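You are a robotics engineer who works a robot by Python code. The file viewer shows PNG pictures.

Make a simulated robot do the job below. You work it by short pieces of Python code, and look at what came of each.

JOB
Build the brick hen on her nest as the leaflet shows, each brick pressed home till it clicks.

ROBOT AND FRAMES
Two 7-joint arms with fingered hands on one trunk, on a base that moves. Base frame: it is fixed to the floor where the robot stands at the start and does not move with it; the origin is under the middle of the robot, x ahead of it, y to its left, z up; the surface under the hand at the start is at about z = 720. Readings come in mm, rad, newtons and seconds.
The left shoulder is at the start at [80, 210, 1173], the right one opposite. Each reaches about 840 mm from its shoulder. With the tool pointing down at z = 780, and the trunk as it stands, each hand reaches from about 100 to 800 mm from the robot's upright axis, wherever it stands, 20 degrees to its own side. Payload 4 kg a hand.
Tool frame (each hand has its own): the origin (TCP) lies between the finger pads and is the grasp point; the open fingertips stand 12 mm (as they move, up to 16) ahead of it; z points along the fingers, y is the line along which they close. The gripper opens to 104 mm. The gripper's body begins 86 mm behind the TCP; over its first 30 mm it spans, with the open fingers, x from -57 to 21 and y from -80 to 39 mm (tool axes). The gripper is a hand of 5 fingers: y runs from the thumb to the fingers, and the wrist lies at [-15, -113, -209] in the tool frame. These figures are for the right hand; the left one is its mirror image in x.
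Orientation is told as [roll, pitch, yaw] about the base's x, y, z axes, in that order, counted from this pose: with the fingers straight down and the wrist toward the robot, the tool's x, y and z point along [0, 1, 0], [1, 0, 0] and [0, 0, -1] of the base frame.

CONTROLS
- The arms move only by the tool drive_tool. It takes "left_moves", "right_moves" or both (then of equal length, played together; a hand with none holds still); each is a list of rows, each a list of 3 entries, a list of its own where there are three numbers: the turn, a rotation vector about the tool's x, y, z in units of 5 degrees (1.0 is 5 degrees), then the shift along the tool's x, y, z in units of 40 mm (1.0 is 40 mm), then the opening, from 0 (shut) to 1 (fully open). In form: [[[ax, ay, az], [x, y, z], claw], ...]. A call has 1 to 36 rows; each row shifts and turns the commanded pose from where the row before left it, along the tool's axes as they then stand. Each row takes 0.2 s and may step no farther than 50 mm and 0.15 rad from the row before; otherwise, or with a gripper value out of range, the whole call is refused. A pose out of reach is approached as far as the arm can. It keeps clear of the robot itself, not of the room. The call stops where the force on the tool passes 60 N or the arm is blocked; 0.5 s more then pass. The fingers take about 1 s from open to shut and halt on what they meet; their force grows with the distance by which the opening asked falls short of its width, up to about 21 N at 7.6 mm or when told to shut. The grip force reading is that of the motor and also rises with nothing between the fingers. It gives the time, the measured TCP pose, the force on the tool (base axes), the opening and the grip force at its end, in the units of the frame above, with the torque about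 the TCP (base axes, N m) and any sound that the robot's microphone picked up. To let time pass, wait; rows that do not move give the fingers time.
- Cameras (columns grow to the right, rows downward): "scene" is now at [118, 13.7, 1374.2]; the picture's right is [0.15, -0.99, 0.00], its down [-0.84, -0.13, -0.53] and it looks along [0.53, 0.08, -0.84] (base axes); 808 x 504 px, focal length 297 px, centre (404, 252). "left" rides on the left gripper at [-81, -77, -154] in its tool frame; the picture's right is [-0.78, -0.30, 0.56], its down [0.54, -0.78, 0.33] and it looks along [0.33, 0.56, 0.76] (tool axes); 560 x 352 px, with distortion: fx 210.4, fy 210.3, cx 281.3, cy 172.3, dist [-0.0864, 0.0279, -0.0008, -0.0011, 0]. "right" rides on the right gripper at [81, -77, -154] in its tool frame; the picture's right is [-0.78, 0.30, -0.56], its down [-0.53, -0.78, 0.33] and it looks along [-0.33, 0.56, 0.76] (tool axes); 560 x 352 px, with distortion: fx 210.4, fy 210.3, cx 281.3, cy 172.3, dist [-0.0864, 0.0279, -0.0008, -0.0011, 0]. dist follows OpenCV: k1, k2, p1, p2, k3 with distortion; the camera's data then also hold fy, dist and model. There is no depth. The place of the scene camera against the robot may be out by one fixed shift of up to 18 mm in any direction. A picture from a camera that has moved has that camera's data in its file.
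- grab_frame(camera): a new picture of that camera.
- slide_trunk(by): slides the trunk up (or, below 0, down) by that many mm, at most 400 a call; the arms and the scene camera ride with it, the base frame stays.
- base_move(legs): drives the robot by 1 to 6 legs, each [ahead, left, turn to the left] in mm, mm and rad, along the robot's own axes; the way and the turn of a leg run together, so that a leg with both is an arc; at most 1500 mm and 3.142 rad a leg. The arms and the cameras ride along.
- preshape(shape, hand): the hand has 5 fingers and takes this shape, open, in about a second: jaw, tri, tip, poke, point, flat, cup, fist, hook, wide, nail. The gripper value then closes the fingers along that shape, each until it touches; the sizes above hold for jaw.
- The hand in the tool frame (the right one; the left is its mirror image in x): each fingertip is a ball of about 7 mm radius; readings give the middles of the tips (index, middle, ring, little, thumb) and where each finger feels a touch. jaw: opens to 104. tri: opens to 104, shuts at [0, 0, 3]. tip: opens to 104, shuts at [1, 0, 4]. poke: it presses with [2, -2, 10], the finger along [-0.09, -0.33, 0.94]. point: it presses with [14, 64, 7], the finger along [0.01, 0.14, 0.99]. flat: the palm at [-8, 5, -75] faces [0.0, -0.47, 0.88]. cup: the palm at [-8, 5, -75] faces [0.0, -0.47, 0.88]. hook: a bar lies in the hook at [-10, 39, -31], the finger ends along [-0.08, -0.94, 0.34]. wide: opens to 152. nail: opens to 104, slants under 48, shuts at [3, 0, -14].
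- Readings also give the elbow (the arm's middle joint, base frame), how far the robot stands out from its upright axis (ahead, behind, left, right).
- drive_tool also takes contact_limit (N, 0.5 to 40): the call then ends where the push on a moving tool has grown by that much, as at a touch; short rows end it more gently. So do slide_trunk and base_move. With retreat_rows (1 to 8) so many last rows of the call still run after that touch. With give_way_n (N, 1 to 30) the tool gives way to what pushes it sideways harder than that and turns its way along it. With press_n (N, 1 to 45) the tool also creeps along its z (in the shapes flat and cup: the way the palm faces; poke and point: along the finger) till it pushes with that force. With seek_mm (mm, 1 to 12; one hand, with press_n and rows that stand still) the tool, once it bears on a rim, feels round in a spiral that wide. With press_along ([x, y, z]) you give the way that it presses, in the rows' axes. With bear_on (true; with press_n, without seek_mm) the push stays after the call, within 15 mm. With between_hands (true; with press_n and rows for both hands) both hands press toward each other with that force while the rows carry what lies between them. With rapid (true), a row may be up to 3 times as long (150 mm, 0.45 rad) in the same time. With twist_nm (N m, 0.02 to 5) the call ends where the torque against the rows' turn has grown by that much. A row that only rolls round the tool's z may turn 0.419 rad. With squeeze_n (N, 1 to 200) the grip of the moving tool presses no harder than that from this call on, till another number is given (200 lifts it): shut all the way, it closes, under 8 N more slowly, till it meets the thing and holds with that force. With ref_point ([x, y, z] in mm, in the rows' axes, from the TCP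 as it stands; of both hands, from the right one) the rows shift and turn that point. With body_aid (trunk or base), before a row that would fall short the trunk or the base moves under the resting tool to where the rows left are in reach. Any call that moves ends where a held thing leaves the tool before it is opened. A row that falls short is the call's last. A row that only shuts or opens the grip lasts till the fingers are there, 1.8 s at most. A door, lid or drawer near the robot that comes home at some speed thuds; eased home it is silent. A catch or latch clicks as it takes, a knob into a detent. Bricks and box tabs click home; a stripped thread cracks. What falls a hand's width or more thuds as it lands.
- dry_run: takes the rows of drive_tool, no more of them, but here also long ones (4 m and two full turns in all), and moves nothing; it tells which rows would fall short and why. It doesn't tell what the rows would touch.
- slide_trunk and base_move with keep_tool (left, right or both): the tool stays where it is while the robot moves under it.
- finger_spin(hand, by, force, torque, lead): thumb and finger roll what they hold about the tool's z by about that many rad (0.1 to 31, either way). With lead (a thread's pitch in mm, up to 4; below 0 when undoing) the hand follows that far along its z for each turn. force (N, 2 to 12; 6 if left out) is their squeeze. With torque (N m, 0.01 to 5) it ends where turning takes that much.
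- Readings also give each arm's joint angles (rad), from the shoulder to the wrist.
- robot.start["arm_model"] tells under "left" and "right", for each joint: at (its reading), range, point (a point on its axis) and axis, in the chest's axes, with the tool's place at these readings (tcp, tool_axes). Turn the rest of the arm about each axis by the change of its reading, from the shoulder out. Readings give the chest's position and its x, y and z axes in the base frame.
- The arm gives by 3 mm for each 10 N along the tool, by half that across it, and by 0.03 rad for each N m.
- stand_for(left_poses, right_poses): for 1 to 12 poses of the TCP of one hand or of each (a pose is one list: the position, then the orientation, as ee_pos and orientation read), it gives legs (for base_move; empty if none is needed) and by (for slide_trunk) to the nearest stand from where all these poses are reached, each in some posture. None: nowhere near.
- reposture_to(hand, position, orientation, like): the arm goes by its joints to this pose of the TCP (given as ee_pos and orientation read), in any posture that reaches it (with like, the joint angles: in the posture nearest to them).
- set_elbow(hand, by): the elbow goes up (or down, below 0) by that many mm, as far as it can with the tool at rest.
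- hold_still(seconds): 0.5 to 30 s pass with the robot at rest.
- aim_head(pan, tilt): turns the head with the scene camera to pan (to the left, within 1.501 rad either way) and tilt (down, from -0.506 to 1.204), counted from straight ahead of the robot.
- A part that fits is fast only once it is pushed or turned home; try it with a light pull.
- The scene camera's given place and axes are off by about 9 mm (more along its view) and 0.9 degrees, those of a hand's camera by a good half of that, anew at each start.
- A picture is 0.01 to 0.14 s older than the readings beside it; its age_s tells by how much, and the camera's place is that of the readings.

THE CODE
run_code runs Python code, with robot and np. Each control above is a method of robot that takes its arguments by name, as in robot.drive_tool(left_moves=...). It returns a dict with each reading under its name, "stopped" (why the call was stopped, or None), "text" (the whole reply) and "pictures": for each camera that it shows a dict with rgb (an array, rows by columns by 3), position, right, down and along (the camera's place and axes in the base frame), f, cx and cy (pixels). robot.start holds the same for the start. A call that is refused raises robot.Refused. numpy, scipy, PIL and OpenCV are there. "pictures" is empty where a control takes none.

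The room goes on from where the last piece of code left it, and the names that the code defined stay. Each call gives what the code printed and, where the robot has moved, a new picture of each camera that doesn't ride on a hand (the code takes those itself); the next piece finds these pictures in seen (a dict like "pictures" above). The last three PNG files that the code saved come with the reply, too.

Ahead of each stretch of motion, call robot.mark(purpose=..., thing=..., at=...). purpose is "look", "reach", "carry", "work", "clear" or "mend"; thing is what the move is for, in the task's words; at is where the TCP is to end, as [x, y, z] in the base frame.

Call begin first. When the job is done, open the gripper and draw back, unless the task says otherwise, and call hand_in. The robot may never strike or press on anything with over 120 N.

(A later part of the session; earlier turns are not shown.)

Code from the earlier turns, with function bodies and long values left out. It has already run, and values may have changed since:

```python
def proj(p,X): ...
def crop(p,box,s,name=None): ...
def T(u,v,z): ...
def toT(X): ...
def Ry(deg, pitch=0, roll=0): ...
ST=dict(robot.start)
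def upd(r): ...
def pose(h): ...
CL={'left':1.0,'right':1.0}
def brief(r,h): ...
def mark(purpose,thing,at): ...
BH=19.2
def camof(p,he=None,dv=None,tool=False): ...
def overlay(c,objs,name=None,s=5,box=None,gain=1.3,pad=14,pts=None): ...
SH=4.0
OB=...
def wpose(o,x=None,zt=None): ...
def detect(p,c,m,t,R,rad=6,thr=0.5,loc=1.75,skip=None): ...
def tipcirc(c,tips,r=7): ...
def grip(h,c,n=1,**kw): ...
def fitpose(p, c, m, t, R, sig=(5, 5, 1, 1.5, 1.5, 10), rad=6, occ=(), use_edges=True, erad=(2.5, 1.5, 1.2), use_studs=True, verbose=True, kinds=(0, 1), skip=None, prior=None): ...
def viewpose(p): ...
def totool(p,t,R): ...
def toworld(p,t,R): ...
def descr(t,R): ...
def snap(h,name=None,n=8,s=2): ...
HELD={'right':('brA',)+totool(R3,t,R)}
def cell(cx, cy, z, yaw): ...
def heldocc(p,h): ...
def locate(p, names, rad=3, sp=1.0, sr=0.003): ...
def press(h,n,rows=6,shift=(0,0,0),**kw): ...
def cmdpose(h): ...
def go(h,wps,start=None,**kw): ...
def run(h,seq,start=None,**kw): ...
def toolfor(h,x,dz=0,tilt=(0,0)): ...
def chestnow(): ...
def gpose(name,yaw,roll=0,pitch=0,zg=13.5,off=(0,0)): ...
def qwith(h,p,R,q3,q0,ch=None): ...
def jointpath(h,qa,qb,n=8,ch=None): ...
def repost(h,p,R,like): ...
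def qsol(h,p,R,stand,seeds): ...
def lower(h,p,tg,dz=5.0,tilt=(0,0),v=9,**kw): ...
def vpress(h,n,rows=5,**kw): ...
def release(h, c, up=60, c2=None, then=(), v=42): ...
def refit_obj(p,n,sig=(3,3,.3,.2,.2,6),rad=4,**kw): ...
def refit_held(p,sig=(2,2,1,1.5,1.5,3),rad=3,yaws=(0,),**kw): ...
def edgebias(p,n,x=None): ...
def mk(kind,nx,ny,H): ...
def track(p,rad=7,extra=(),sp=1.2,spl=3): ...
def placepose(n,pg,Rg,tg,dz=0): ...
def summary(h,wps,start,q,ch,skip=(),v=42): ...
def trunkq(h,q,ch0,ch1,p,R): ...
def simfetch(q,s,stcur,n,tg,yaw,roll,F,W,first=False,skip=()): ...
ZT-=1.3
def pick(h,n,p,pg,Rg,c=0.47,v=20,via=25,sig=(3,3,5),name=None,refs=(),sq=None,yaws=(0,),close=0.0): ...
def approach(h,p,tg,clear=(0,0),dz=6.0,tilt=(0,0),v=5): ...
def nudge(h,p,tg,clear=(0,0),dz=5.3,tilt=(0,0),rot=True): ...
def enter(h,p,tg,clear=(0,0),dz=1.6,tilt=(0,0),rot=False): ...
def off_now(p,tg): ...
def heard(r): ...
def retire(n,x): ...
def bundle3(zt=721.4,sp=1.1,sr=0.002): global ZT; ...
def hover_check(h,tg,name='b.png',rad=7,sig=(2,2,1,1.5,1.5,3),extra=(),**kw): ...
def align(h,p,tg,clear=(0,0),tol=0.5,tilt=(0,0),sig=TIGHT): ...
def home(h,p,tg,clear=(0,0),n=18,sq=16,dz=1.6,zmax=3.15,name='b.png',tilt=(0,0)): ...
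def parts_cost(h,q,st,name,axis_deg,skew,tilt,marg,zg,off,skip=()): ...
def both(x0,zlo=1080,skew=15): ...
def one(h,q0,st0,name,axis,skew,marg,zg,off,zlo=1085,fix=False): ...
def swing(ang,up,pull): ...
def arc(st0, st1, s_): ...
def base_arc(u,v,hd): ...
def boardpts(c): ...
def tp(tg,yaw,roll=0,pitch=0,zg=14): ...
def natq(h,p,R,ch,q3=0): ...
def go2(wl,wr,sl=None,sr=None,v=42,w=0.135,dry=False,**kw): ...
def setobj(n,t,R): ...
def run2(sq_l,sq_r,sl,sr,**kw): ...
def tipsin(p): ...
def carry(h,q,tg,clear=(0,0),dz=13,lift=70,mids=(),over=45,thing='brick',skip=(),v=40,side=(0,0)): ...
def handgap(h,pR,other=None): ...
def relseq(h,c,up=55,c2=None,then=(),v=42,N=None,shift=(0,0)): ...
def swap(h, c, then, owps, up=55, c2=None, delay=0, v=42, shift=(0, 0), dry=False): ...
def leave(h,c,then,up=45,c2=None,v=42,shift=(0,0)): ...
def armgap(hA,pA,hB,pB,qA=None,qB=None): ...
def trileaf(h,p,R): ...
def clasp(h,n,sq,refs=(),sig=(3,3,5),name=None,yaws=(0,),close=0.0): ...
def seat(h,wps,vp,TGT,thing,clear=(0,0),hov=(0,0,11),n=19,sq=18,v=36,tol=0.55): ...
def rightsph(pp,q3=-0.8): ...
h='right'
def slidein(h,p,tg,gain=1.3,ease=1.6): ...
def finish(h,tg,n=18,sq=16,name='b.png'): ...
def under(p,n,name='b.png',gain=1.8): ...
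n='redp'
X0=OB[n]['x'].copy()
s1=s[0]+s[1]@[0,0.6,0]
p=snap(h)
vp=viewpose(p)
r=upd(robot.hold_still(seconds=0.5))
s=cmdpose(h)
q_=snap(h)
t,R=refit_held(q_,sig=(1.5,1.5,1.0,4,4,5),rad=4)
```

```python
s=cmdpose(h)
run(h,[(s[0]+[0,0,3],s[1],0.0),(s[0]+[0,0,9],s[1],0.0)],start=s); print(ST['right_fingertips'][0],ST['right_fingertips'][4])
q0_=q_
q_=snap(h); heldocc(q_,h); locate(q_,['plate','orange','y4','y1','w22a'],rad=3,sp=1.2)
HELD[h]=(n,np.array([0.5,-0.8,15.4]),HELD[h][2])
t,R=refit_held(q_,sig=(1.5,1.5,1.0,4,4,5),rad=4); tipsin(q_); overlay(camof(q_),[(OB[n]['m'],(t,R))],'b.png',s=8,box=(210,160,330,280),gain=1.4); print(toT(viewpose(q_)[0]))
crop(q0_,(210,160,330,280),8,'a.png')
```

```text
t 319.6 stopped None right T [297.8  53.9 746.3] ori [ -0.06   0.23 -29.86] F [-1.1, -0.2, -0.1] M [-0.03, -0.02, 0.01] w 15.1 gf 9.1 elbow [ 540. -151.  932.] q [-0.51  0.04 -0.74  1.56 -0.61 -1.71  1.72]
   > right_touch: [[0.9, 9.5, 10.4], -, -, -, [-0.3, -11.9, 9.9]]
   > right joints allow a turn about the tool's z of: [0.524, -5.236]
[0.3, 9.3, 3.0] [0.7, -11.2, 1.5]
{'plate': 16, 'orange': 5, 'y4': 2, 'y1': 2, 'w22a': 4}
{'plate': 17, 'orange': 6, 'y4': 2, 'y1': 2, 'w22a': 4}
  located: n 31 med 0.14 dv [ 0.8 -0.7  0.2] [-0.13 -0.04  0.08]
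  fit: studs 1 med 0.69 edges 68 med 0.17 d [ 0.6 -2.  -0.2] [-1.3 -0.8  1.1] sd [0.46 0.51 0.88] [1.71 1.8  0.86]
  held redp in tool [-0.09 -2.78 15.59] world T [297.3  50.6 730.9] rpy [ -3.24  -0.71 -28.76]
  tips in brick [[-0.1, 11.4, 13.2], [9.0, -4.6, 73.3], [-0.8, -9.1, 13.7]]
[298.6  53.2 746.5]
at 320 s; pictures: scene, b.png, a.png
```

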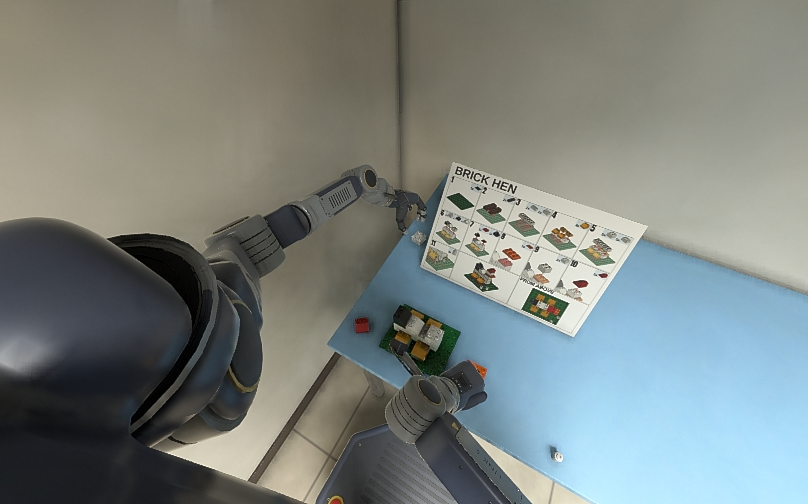

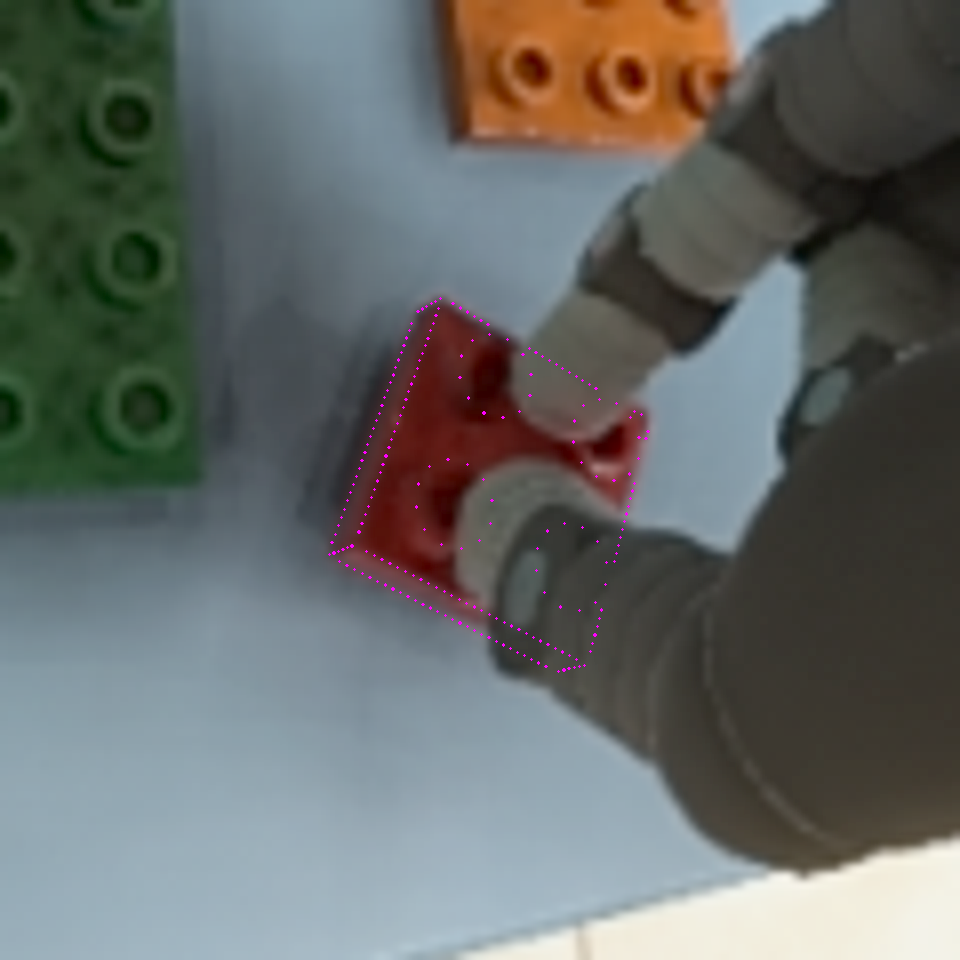

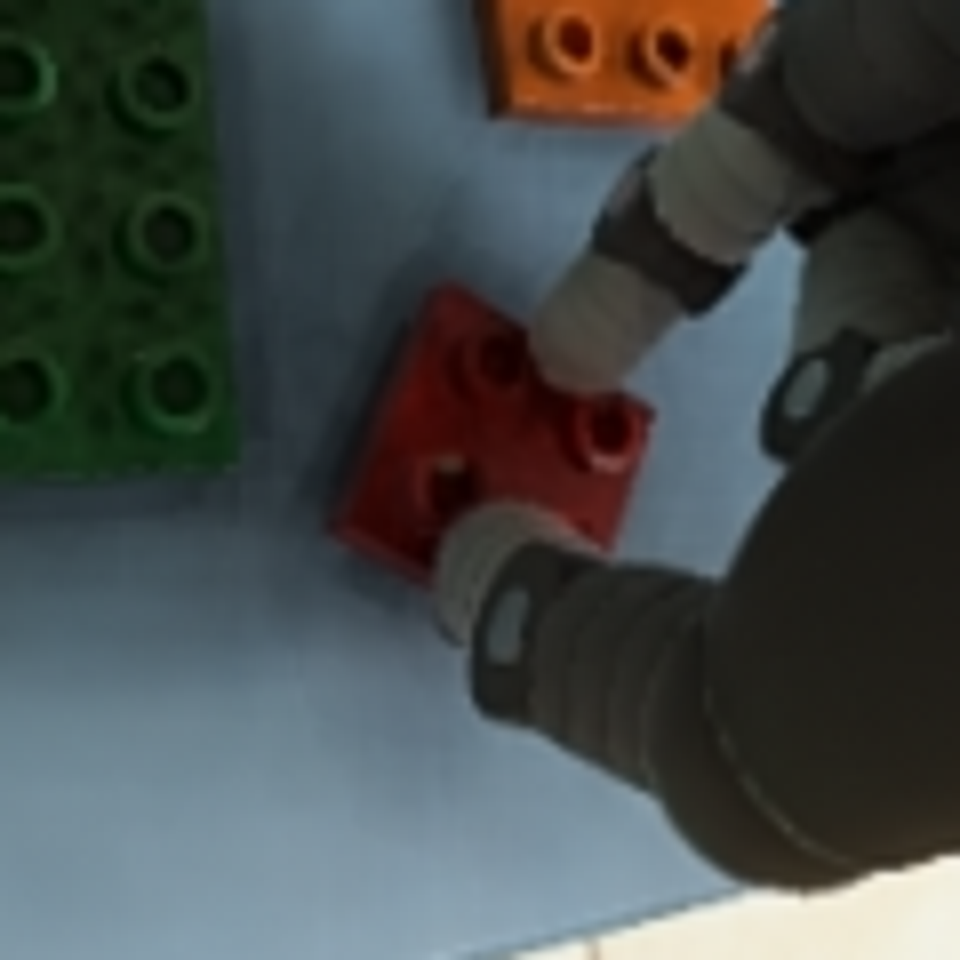

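```python
mark('mend','red 2x2 plate',T(395,58,738))
vp=viewpose(q_); s=cmdpose(h); corr=s[0]-vp[0]
Rn=Ry(5); pd=T(395,58,ZT+18.5)
wps=[(T(345,54,748),Ry(-14),None),(pd+[0,0,8],Rn,None),(pd,Rn,None)]
summary(h,wps,vp,np.array(ST['right_joint angles']),chestnow(),[n])
go(h,wps,start=vp,v=25,w=0.11); print(ST['right_fingertips'][0],ST['right_fingertips'][4])
p=snap(h); heldocc(p,h); locate(p,['plate','orange','y4','y1','w22a','egg1'],rad=3,sp=1.2)
t,R=refit_held(p,sig=(1.5,1.5,1.5,4,4,5),rad=4); overlay(camof(p),[(OB[n]['m'],(t,R))],'b.png',s=8,box=(210,160,330,280),gain=1.4); print(toT(viewpose(p)[0]))
```

```text
err 0 leaf 191 wall 392 brick 21 body 89 lim 0.38(j6) step 0.21 q [-0.57 -0.48 -0.15  1.91 -0.52 -0.93  0.81] el [ 615. -282.  972.]
t 321.6 stopped None right T [395.7  60.2 740.1] ori [ 0.29 -0.46  4.97] F [0.8, 0.3, 0.6] M [-0.02, 0.01, 0.0] w 15.1 gf 9.6 elbow [ 609. -291.  970.] q [-0.49 -0.49 -0.19  1.9  -0.53 -0.9   0.77]
   > right_touch: [[0.3, 9.8, 9.8], -, -, -, [0.4, -12.2, 10.0]]
   > right joints allow a turn about the tool's z of: [1.396, -1.92]
   err [0.7 2.2 0.2] [-0.46  0.29  0.03]
[0.6, 8.8, 2.2] [0.7, -11.2, 1.5]
{'plate': 24, 'orange': 6, 'y4': 0, 'y1': 0, 'w22a': 0, 'egg1': 0}
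{'plate': 24, 'orange': 6, 'y4': 0, 'y1': 0, 'w22a': 0, 'egg1': 0}
  located: n 30 med 0.08 dv [-0.9 -0.2 -1.6] [-0.01  0.14  0.17]
  fit: studs 3 med 0.42 edges 62 med 0.34 d [-0.   0.2  0.2] [ 1.7 -4.1 -2.1] sd [0.49 0.59 1.03] [1.59 1.66 0.84]
  held redp in tool [-0.08 -2.62 15.38] world T [395.   57.5 723.1] rpy [-0.72 -4.29  4.17]
[394.8  60.  738.5]
at 322 s; pictures: scene, b.png
```

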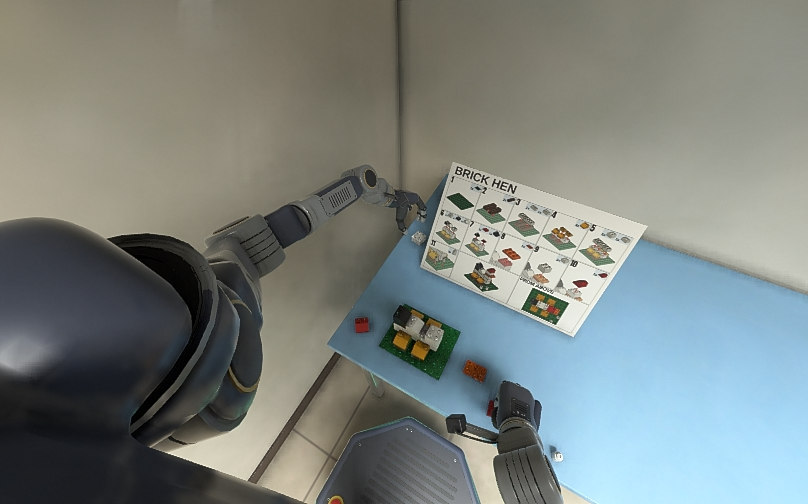

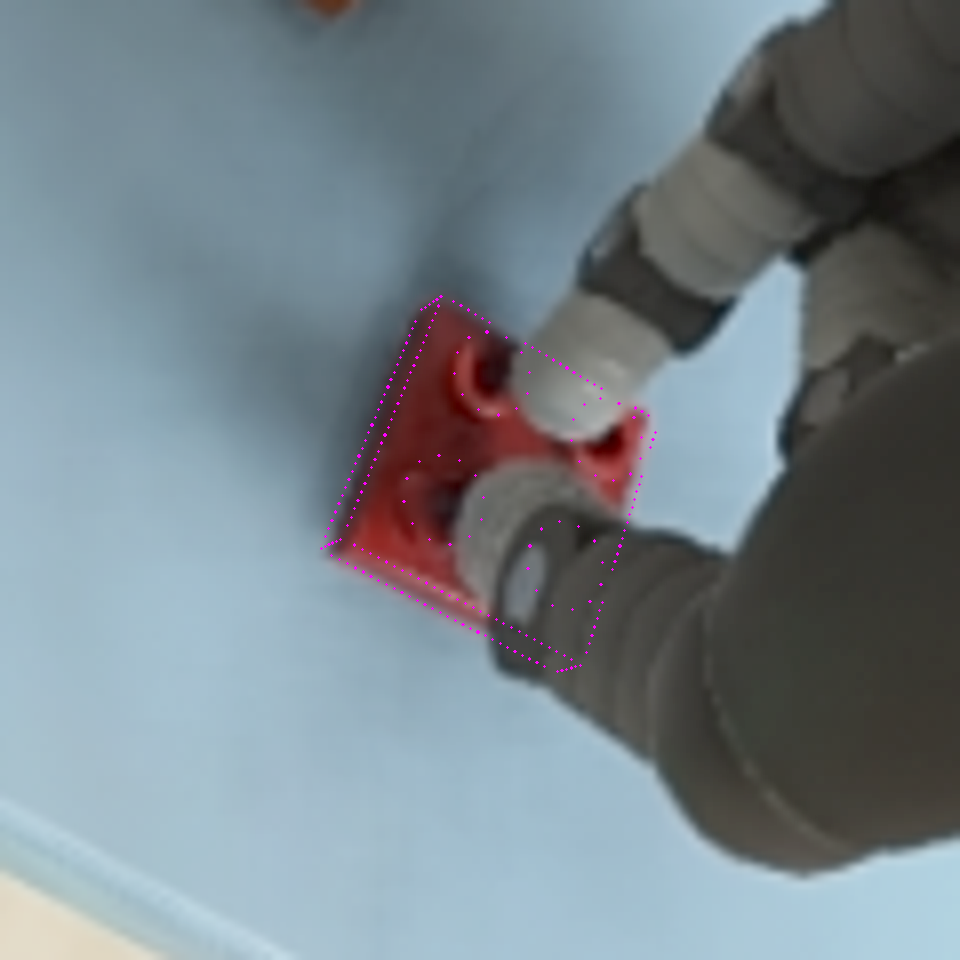

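```python
r=upd(robot.preshape(shape='nail',hand='right')); CL['right']=1.0; brief(r,h); print(r['right_fingertips'])
mark('reach','red 2x2 plate',T(395,58,718))
grip(h,0.42)
p=snap(h,'a.png'); locate(p,['plate','orange'],rad=3,sp=1.2)
OB[n]['x']=np.array([395.5,58.5,0,5.]); OB[n]['held']=False; refit_obj(p,n,rad=5)
vp=viewpose(p); t,R=wpose(OB[n]); tips=p['tips']@vp[1].T+vp[0]; print(toT(vp[0]),((tips-t)@R).round(1))
overlay(camof(p),[(OB[n]['m'],(t,R))],'b.png',s=7,box=(210,140,360,290),gain=1.4,pts=tipcirc(camof(p),tips[[0,4]]))
```

```text
t 322.5 stopped None right T [395.6  60.1 740.3] ori [ 0.29 -0.46  4.92] F [-0.6, 0.0, 0.2] M [0.03, 0.02, 0.03] w 97.4 gf 0.0 elbow [ 609. -291.  970.] q [-0.49 -0.49 -0.19  1.9  -0.53 -0.9   0.78]
[[-0.5, 57.2, 2.4], [-7.8, -4.1, -47.2], [-24.8, -6.8, -56.9], [-36.5, -8.2, -63.5], [0.3, -58.2, 1.9]]
t 324.1 stopped None right T [395.6  60.1 740.3] ori [ 0.29 -0.46  4.92] F [-0.2, 0.2, 0.0] M [-0.03, 0.0, -0.02] w 43.4 gf 0.0 elbow [ 609. -291.  970.] q [-0.49 -0.49 -0.19  1.9  -0.53 -0.9   0.78]
   > right joints allow a turn about the tool's z of: [1.396, -1.92]
   tips [[1.0, 28.5, -14.4], [-8.1, -4.5, -47.2], [-25.5, -7.4, -54.5], [-36.0, -7.4, -62.6], [1.0, -31.0, -14.8]]
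{'plate': 24, 'orange': 6}
{'plate': 24, 'orange': 6}
  located: n 30 med 0.09 dv [-0.9 -0.3 -1.5] [-0.03  0.14  0.13]
  fit: studs 4 med 0.15 edges 90 med 0.31 d [-0.4  0.2 -0. ] [-0.   0.   1.7] sd [0.17 0.17 0.29] [0.2  0.2  0.51]
   redp [395.1  58.7   0.    6.7] was [395.5  58.5   0.    5. ]
[394.7  59.8 738.8] [[ -0.4  29.6  32.1]
 [  8.   -4.   64.6]
 [ 25.4  -7.4  71.7]
 [ 35.9  -7.8  79.7]
 [ -2.1 -29.9  32. ]]
at 324 s; pictures: scene, a.png, b.png
```

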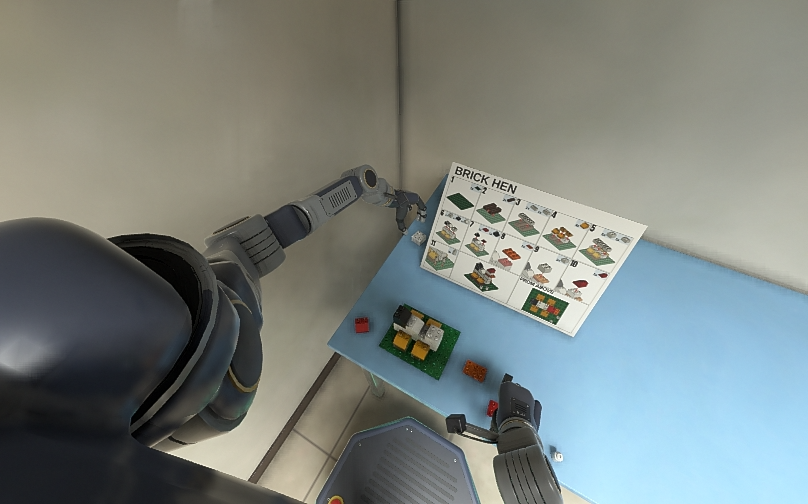

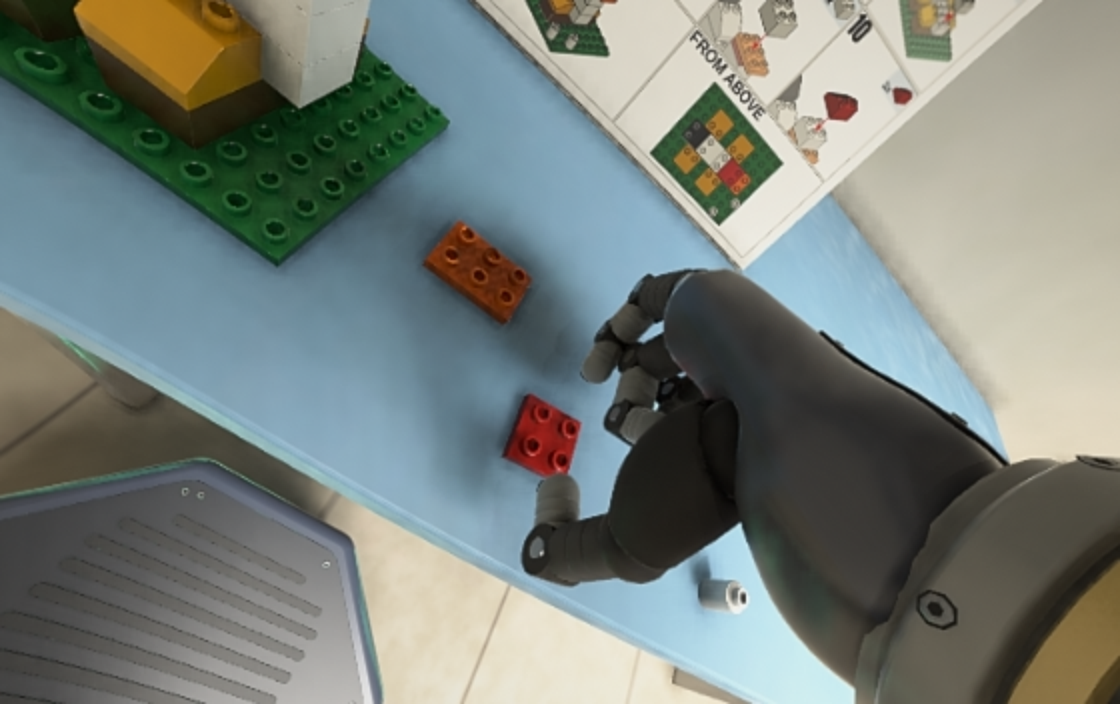

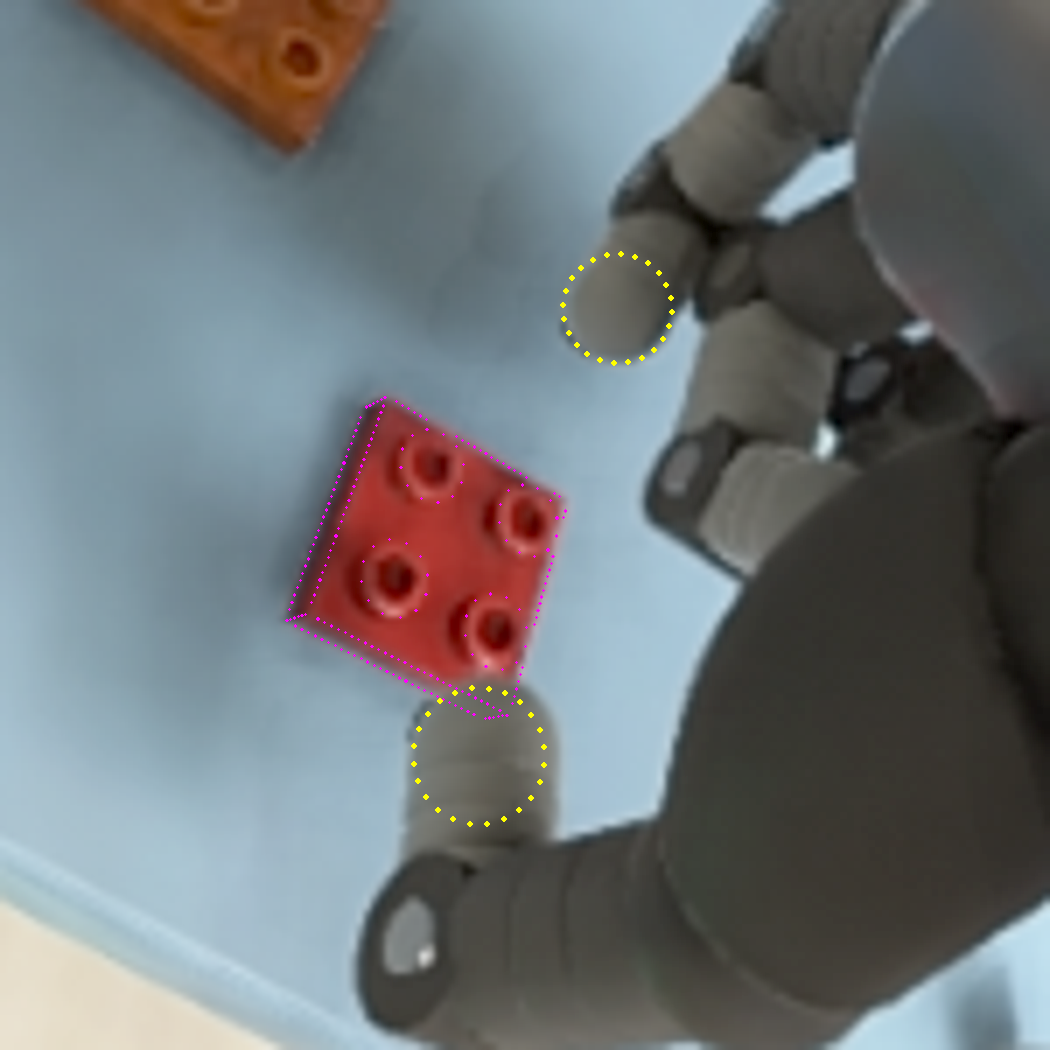

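```python
def nailpose(n,yaw,hz,off=(0,0)):
    o=OB[n]['x']; R=Ry(yaw); a=np.radians(o[3]); d=np.array([[np.cos(a),-np.sin(a)],[np.sin(a),np.cos(a)]])@off
    return T(o[0]+d[0],o[1]+d[1],ZT+hz)-R@[1.3,-1.0,-14.6],R
pg,Rg=nailpose(n,OB[n]['x'][3],10.5)
go(h,[(pg+[0,0,7],Rg,.42),(pg,Rg,.42)],start=vp,v=10)
press(h,3,3)
p=snap(h); locate(p,['plate','orange',n],rad=3,sp=1.2); vp=viewpose(p); t,R=wpose(OB[n]); tips=p['tips']@vp[1].T+vp[0]; print(toT(vp[0]),((tips-t)@R)[[0,4]].round(1))
overlay(camof(p),[(OB[n]['m'],(t,R))],'b.png',s=7,box=(220,140,370,290),gain=1.4,pts=tipcirc(camof(p),tips[[0,4]]))
```

```text
t 325.3 stopped None right T [395.3  58.6 717.1] ori [-0.11  0.34  6.69] F [0.2, 0.3, 0.0] M [0.0, 0.0, -0.04] w 43.5 gf 0.1 elbow [ 606. -291.  972.] q [-0.49 -0.48 -0.17  1.83 -0.51 -0.84  0.75]
   > right joints allow a turn about the tool's z of: [1.571, -1.92]
   err [-1.  -1.2 -0.2] [ 0.34 -0.11 -0.01]
t 326.3 stopped None right T [395.2  58.1 714.5] ori [-0.11  0.34  6.58] F [-0.3, -0.1, -0.8] M [0.0, 0.02, 0.01] w 43.5 gf 0.0 elbow [ 607. -287.  970.] q [-0.49 -0.48 -0.17  1.82 -0.52 -0.83  0.76]
   > right joints allow a turn about the tool's z of: [1.571, -1.92]
   tips [[1.0, 28.5, -14.4], [-8.1, -4.5, -47.2], [1.0, -31.0, -14.8]]
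{'plate': 24, 'orange': 6, 'redp': 4}
{'plate': 24, 'orange': 6, 'redp': 4}
  located: n 34 med 0.10 dv [ 0.5  0.6 -1.4] [0.14 0.2  0.13]
[395.7  58.7 713.1] [[ -0.4  28.5   6.1]
 [ -0.4 -31.    6.7]]
at 326 s; pictures: scene, b.png
```

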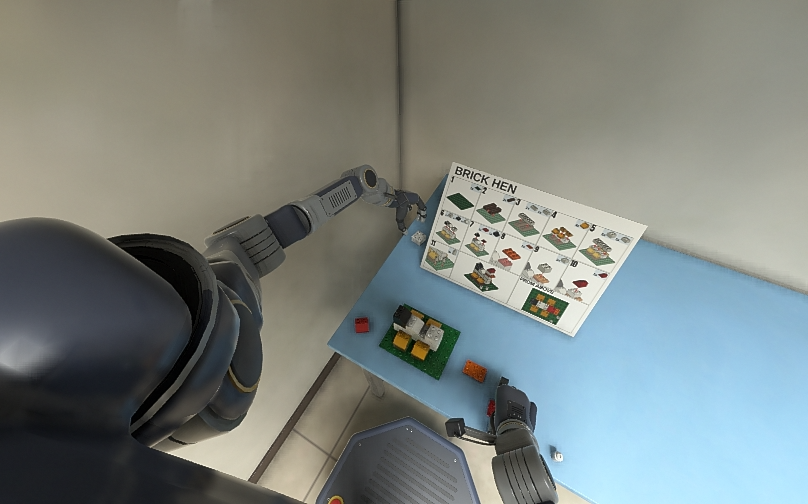

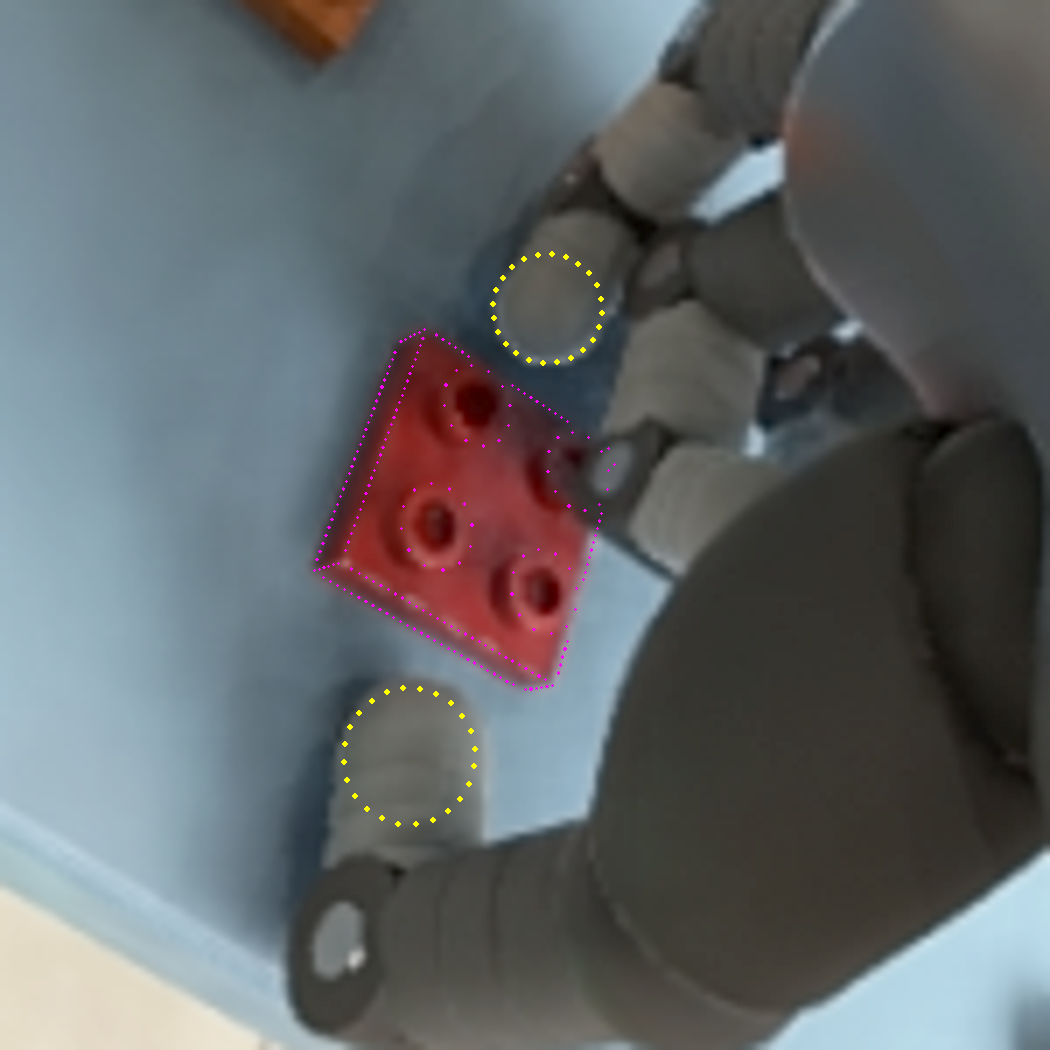

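```python
press(h,3,3)
assert ST['right_ft_force'][2]>1.5
grip(h,0.0,n=2,squeeze_n=6,press_n=3)
q_=snap(h); OB[n]['held']=True; HELD[h]=(n,)+totool(q_,*wpose(OB[n])); heldocc(q_,h); locate(q_,['plate','orange'],rad=3,sp=1.2); HELD[h]=(n,)+totool(q_,*wpose(OB[n]))
t,R=refit_held(q_,sig=(3,3,0.7,3,3,5),rad=4); tipsin(q_); overlay(camof(q_),[(OB[n]['m'],(t,R))],'b.png',s=7,box=(220,140,370,290),gain=1.4); print(toT(viewpose(q_)[0]))
```

```text
t 327.2 stopped None right T [395.2  58.9 712.9] ori [-0.11  0.34  6.58] F [-0.3, 0.1, 2.6] M [0.0, -0.04, 0.02] w 43.4 gf 0.2 elbow [ 607. -288.  970.] q [-0.49 -0.48 -0.17  1.82 -0.52 -0.83  0.76]
   > right_touch: [[5.7, 25.3, -7.0], -, -, -, [-3.3, -23.6, -7.7]]
   > right joints allow a turn about the tool's z of: [1.571, -1.92]
   tips [[0.9, 27.5, -13.7], [-8.1, -4.5, -47.2], [1.0, -31.0, -14.8]]
t 328.1 stopped None right T [395.   59.3 712.8] ori [-0.06  0.11  6.52] F [0.6, -0.1, 2.8] M [0.0, -0.02, 0.0] w 29.6 gf 4.4 elbow [ 607. -288.  970.] q [-0.49 -0.48 -0.17  1.81 -0.52 -0.82  0.76]
   > right_touch: [[6.4, 14.6, -7.7], -, -, -, [1.7, -19.1, -11.2]]
   > right joints allow a turn about the tool's z of: [1.571, -1.92]
   tips [[2.9, 18.8, -14.4], [-8.1, -4.5, -47.2], [-25.5, -7.4, -54.5], [-36.0, -7.4, -62.6], [1.8, -26.1, -14.7]]
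{'plate': 24, 'orange': 6}
{'plate': 24, 'orange': 6}
  located: n 30 med 0.09 dv [ 0.1  0.3 -0.6] [0.08 0.2  0.17]
  fit: studs 4 med 0.09 edges 64 med 0.18 d [-0.4 -3.3  0.1] [-0.7 -0.6  1.5] sd [0.37 0.37 0.56] [0.94 1.01 0.55]
  held redp in tool [ 0.54 -4.22 -9.33] world T [395.1  55.4 721.5] rpy [-0.67 -0.59  8.19]
  tips in brick [[-1.7, 23.0, 5.4], [9.1, -1.0, 37.7], [-1.8, -21.9, 5.1]]
[395.1  59.6 712.2]
at 328 s; pictures: scene, b.png
```

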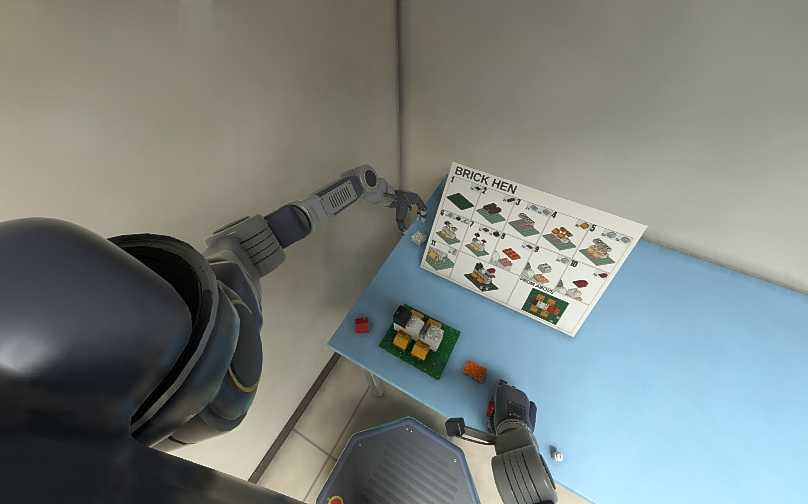

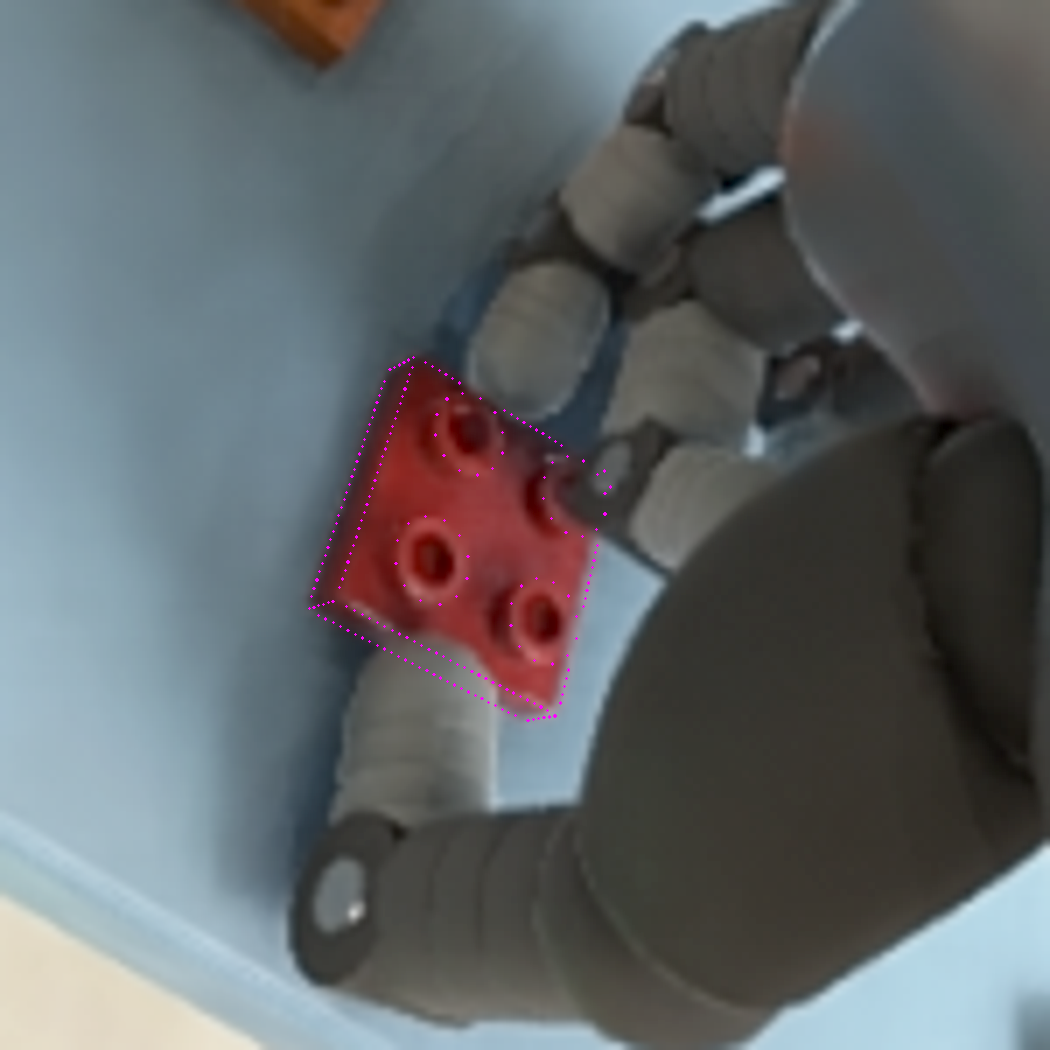

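```python
s=cmdpose(h)
mark('carry','red 2x2 plate',toolfor(h,cell(7,4,4*BH,0))[0])
run(h,[(s[0],s[1],0.0),(s[0]+[0,0,6],s[1],0.0),(s[0]+[0,0,14],s[1],0.0)],start=s); print(ST['right_fingertips'][0],ST['right_fingertips'][4])
q_=snap(h); heldocc(q_,h); locate(q_,['plate','orange'],rad=3,sp=1.2)
t,R=refit_held(q_,sig=(2,3,1.5,5,5,5),rad=4); tipsin(q_); overlay(camof(q_),[(OB[n]['m'],(t,R))],'b.png',s=7,box=(220,140,370,290),gain=1.4); print(toT(viewpose(q_)[0]))
```

```text
t 329.2 stopped None right T [395.3  58.  725.5] ori [-0.06  0.34  6.75] F [-0.1, 0.5, 0.0] M [-0.01, 0.0, 0.01] w 26.1 gf 6.3 elbow [ 607. -288.  974.] q [-0.49 -0.48 -0.17  1.86 -0.51 -0.86  0.74]
   > right_touch: [[0.4, 15.5, -10.5], -, -, -, [1.3, -16.8, -8.8]]
   > right joints allow a turn about the tool's z of: [1.571, -1.92]
[1.6, 20.0, -14.5] [2.9, -23.2, -14.7]
{'plate': 24, 'orange': 6}
{'plate': 24, 'orange': 6}
  located: n 30 med 0.08 dv [ 0.8  0.8 -1. ] [0.04 0.19 0.07]
  fit: studs 4 med 0.08 edges 63 med 0.37 d [-1.   0.8  0.3] [ 0.5 -3.4 -2.3] sd [0.5  0.53 0.8 ] [1.08 1.06 0.63]
  held redp in tool [ 1.52 -3.45 -9.61] world T [395.   55.2 734.1] rpy [-0.32 -3.98  6.03]
  tips in brick [[-0.1, 23.4, 4.9], [12.8, -0.2, 45.5], [-0.7, -19.8, 5.1]]
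[396.1  58.8 724.5]
at 329 s; pictures: scene, b.png
```

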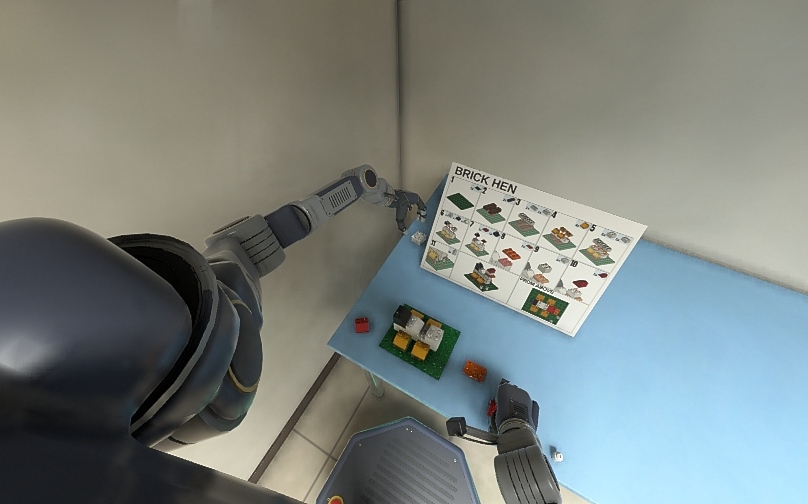

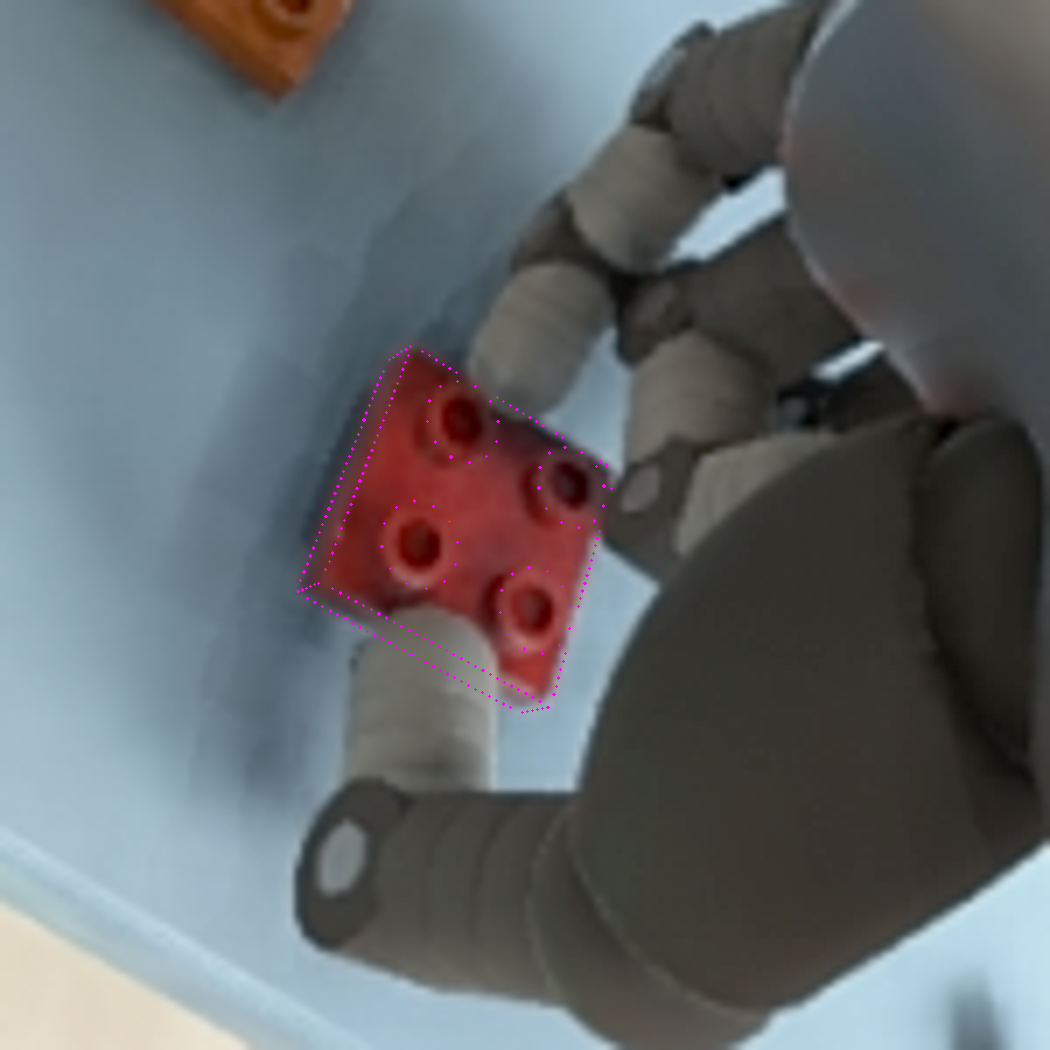

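```python
retire(n,X0)
c=camof(q_); m=OB[n]['m']; vp=viewpose(q_)
for z0 in (-9.5,-8.5,-7.5,-6.5):
    t0,R0=toworld(q_,np.array([1.0,-2.0,z0]),HELD[h][2]); t,R=fitpose(q_,c,m,t0,R0,sig=(3,3,.05,5,5,5),rad=3,verbose=False)
    ob=detect(q_,c,m,t,R,rad=1.0); res=proj(c,(np.array([a[0] for a in ob])+[0,0,SH])@R.T+t)-np.array([a[1] for a in ob])
    print(z0,totool(q_,t,R)[0].round(2),descr(t,R),'stud rms %.3f'%np.sqrt((res**2).mean()))
    if z0==-8.5: keep=totool(q_,t,R)
HELD[h]=(n,)+keep
TGT=(7,4,4*BH,0)
wps,vp=carry(h,q_,TGT,(0,0),dz=11,side=(25,0),over=30,lift=95)
go(h,wps,start=vp,v=34,dry=True)
```

```text
-9.5 [ 1.42 -3.35 -9.47] T [395.1  55.3 734. ] rpy [-0.22 -4.12  5.99] stud rms 0.184
-8.5 [ 0.91 -2.74 -8.51] T [395.5  56.  733. ] rpy [ 0.18 -4.14  6.26] stud rms 0.197
-7.5 [ 0.35 -2.14 -7.55] T [396.   56.6 732. ] rpy [ 0.52 -4.38  6.48] stud rms 0.253
-6.5 [-0.07 -1.6  -6.58] T [396.3  57.2 731.1] rpy [ 0.73 -4.08  6.74] stud rms 0.331
    err 0 leaf 164 wall 337 brick 15 body 48 lim 0.50(j4) step 0.17 q [-0.67  0.19 -0.43  1.61 -0.45 -1.43  1.11] el [ 510. -116.  931.]
    brick clearance (np.float64(7.250000000000025), 'w22a', array([216., 119., 807.]))
DRY 10 every row is in reach
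right fingertips at the last pose, as now bent (base frame): [[469.0, 192.0, 821.0], [442.0, 188.0, 862.0], [434.0, 173.0, 868.0], [430.0, 161.0, 873.0], [428.0, 206.0, 821.0]]
at 329 s; pictures: scene
```

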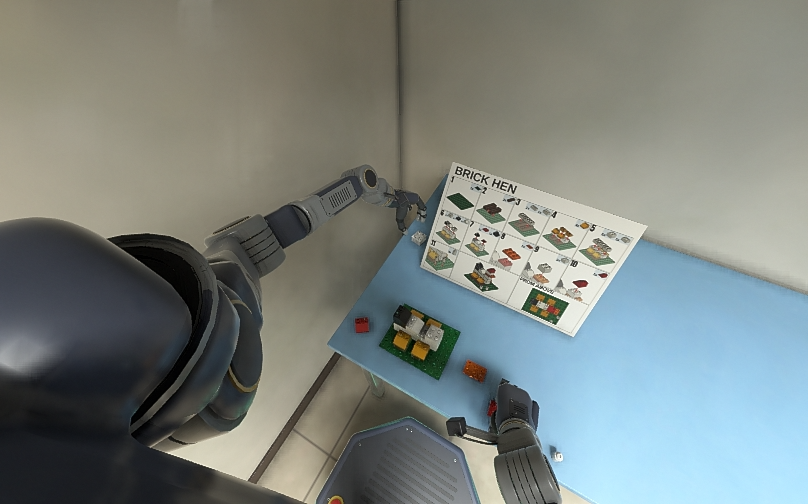

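```python
t0,R0=toworld(q_,np.array([1.3,-3.2,-9.3]),HELD[h][2]); t,R=fitpose(q_,c,m,t0,R0,sig=(3,3,.05,5,5,5),rad=3,verbose=False); HELD[h]=(n,)+totool(q_,t,R)
wps,vp=carry(h,q_,TGT,(0,0),dz=11,side=(25,0),over=30,lift=95)
go(h,wps,start=vp,v=32)
p=hover_check(h,TGT,name='b.png',sig=(.9,.9,.3,1.5,2,2)); tipsin(p); heldocc(p,h); under(p,'w22a','a.png',gain=1.0)
```

```text
err 0 leaf 163 wall 337 brick 14 body 48 lim 0.50(j4) step 0.17 q [-0.67  0.19 -0.43  1.61 -0.46 -1.42  1.11] el [ 510. -117.  931.]
    brick clearance (np.float64(7.250000000000025), 'w22a', array([217., 120., 806.]))
t 331.7 stopped None right T [217.7 119.6 805. ] ori [ 3.61 -0.11  1.25] F [-1.0, 0.2, -0.1] M [0.01, 0.04, 0.01] w 26.1 gf 6.2 elbow [ 513. -114.  928.] q [-0.62  0.2  -0.51  1.61 -0.46 -1.44  1.12]
   > right_touch: [[-0.6, 14.9, -8.7], -, -, -, [-0.4, -16.7, -8.6]]
   > right joints allow a turn about the tool's z of: [2.443, -4.189]
   err [ 0.9 -0.3 -1.2] [-0.22 -0.61 -0.05]
  plate [185.18 116.37   0.     0.39] moved [ 0.96 -0.03 -0.06] {'plate': 17, 'y1': 2, 'y4': 2, 'w23b': 2, 'wsl': 2, 'bsl': 2} med 0.10 dv [-0.2  0.   0.6] [0.   0.02 0.  ]
  fit: studs 3 med 0.11 edges 64 med 0.27 d [-0.3 -0.1 -0.1] [-0.7 -1.4  1. ] sd [0.22 0.25 0.28] [0.91 0.94 0.58]
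  held redp in tool [ 1.61 -3.29 -9.22] world T [216.6 116.3 814.8] rpy [-0.53 -2.    1.49]
  OFF target (u,v,z) [-0.59 -0.31 10.28] rot [-0.5  -2.01  1.09]
  tips in brick [[0.6, 23.2, 5.5], [13.8, 1.1, 48.0], [-0.3, -18.8, 4.4]]
  fit: studs 0 med 0.00 edges 43 med 0.07 d [-0.3 -0.3  0. ] [-0.   0.  -0.1] sd [0.25 0.18 0.05] [0.1  0.1  0.41]
  under w22a [-0.27  0.3   0.  ]
at 332 s; pictures: scene, b.png, a.png
```

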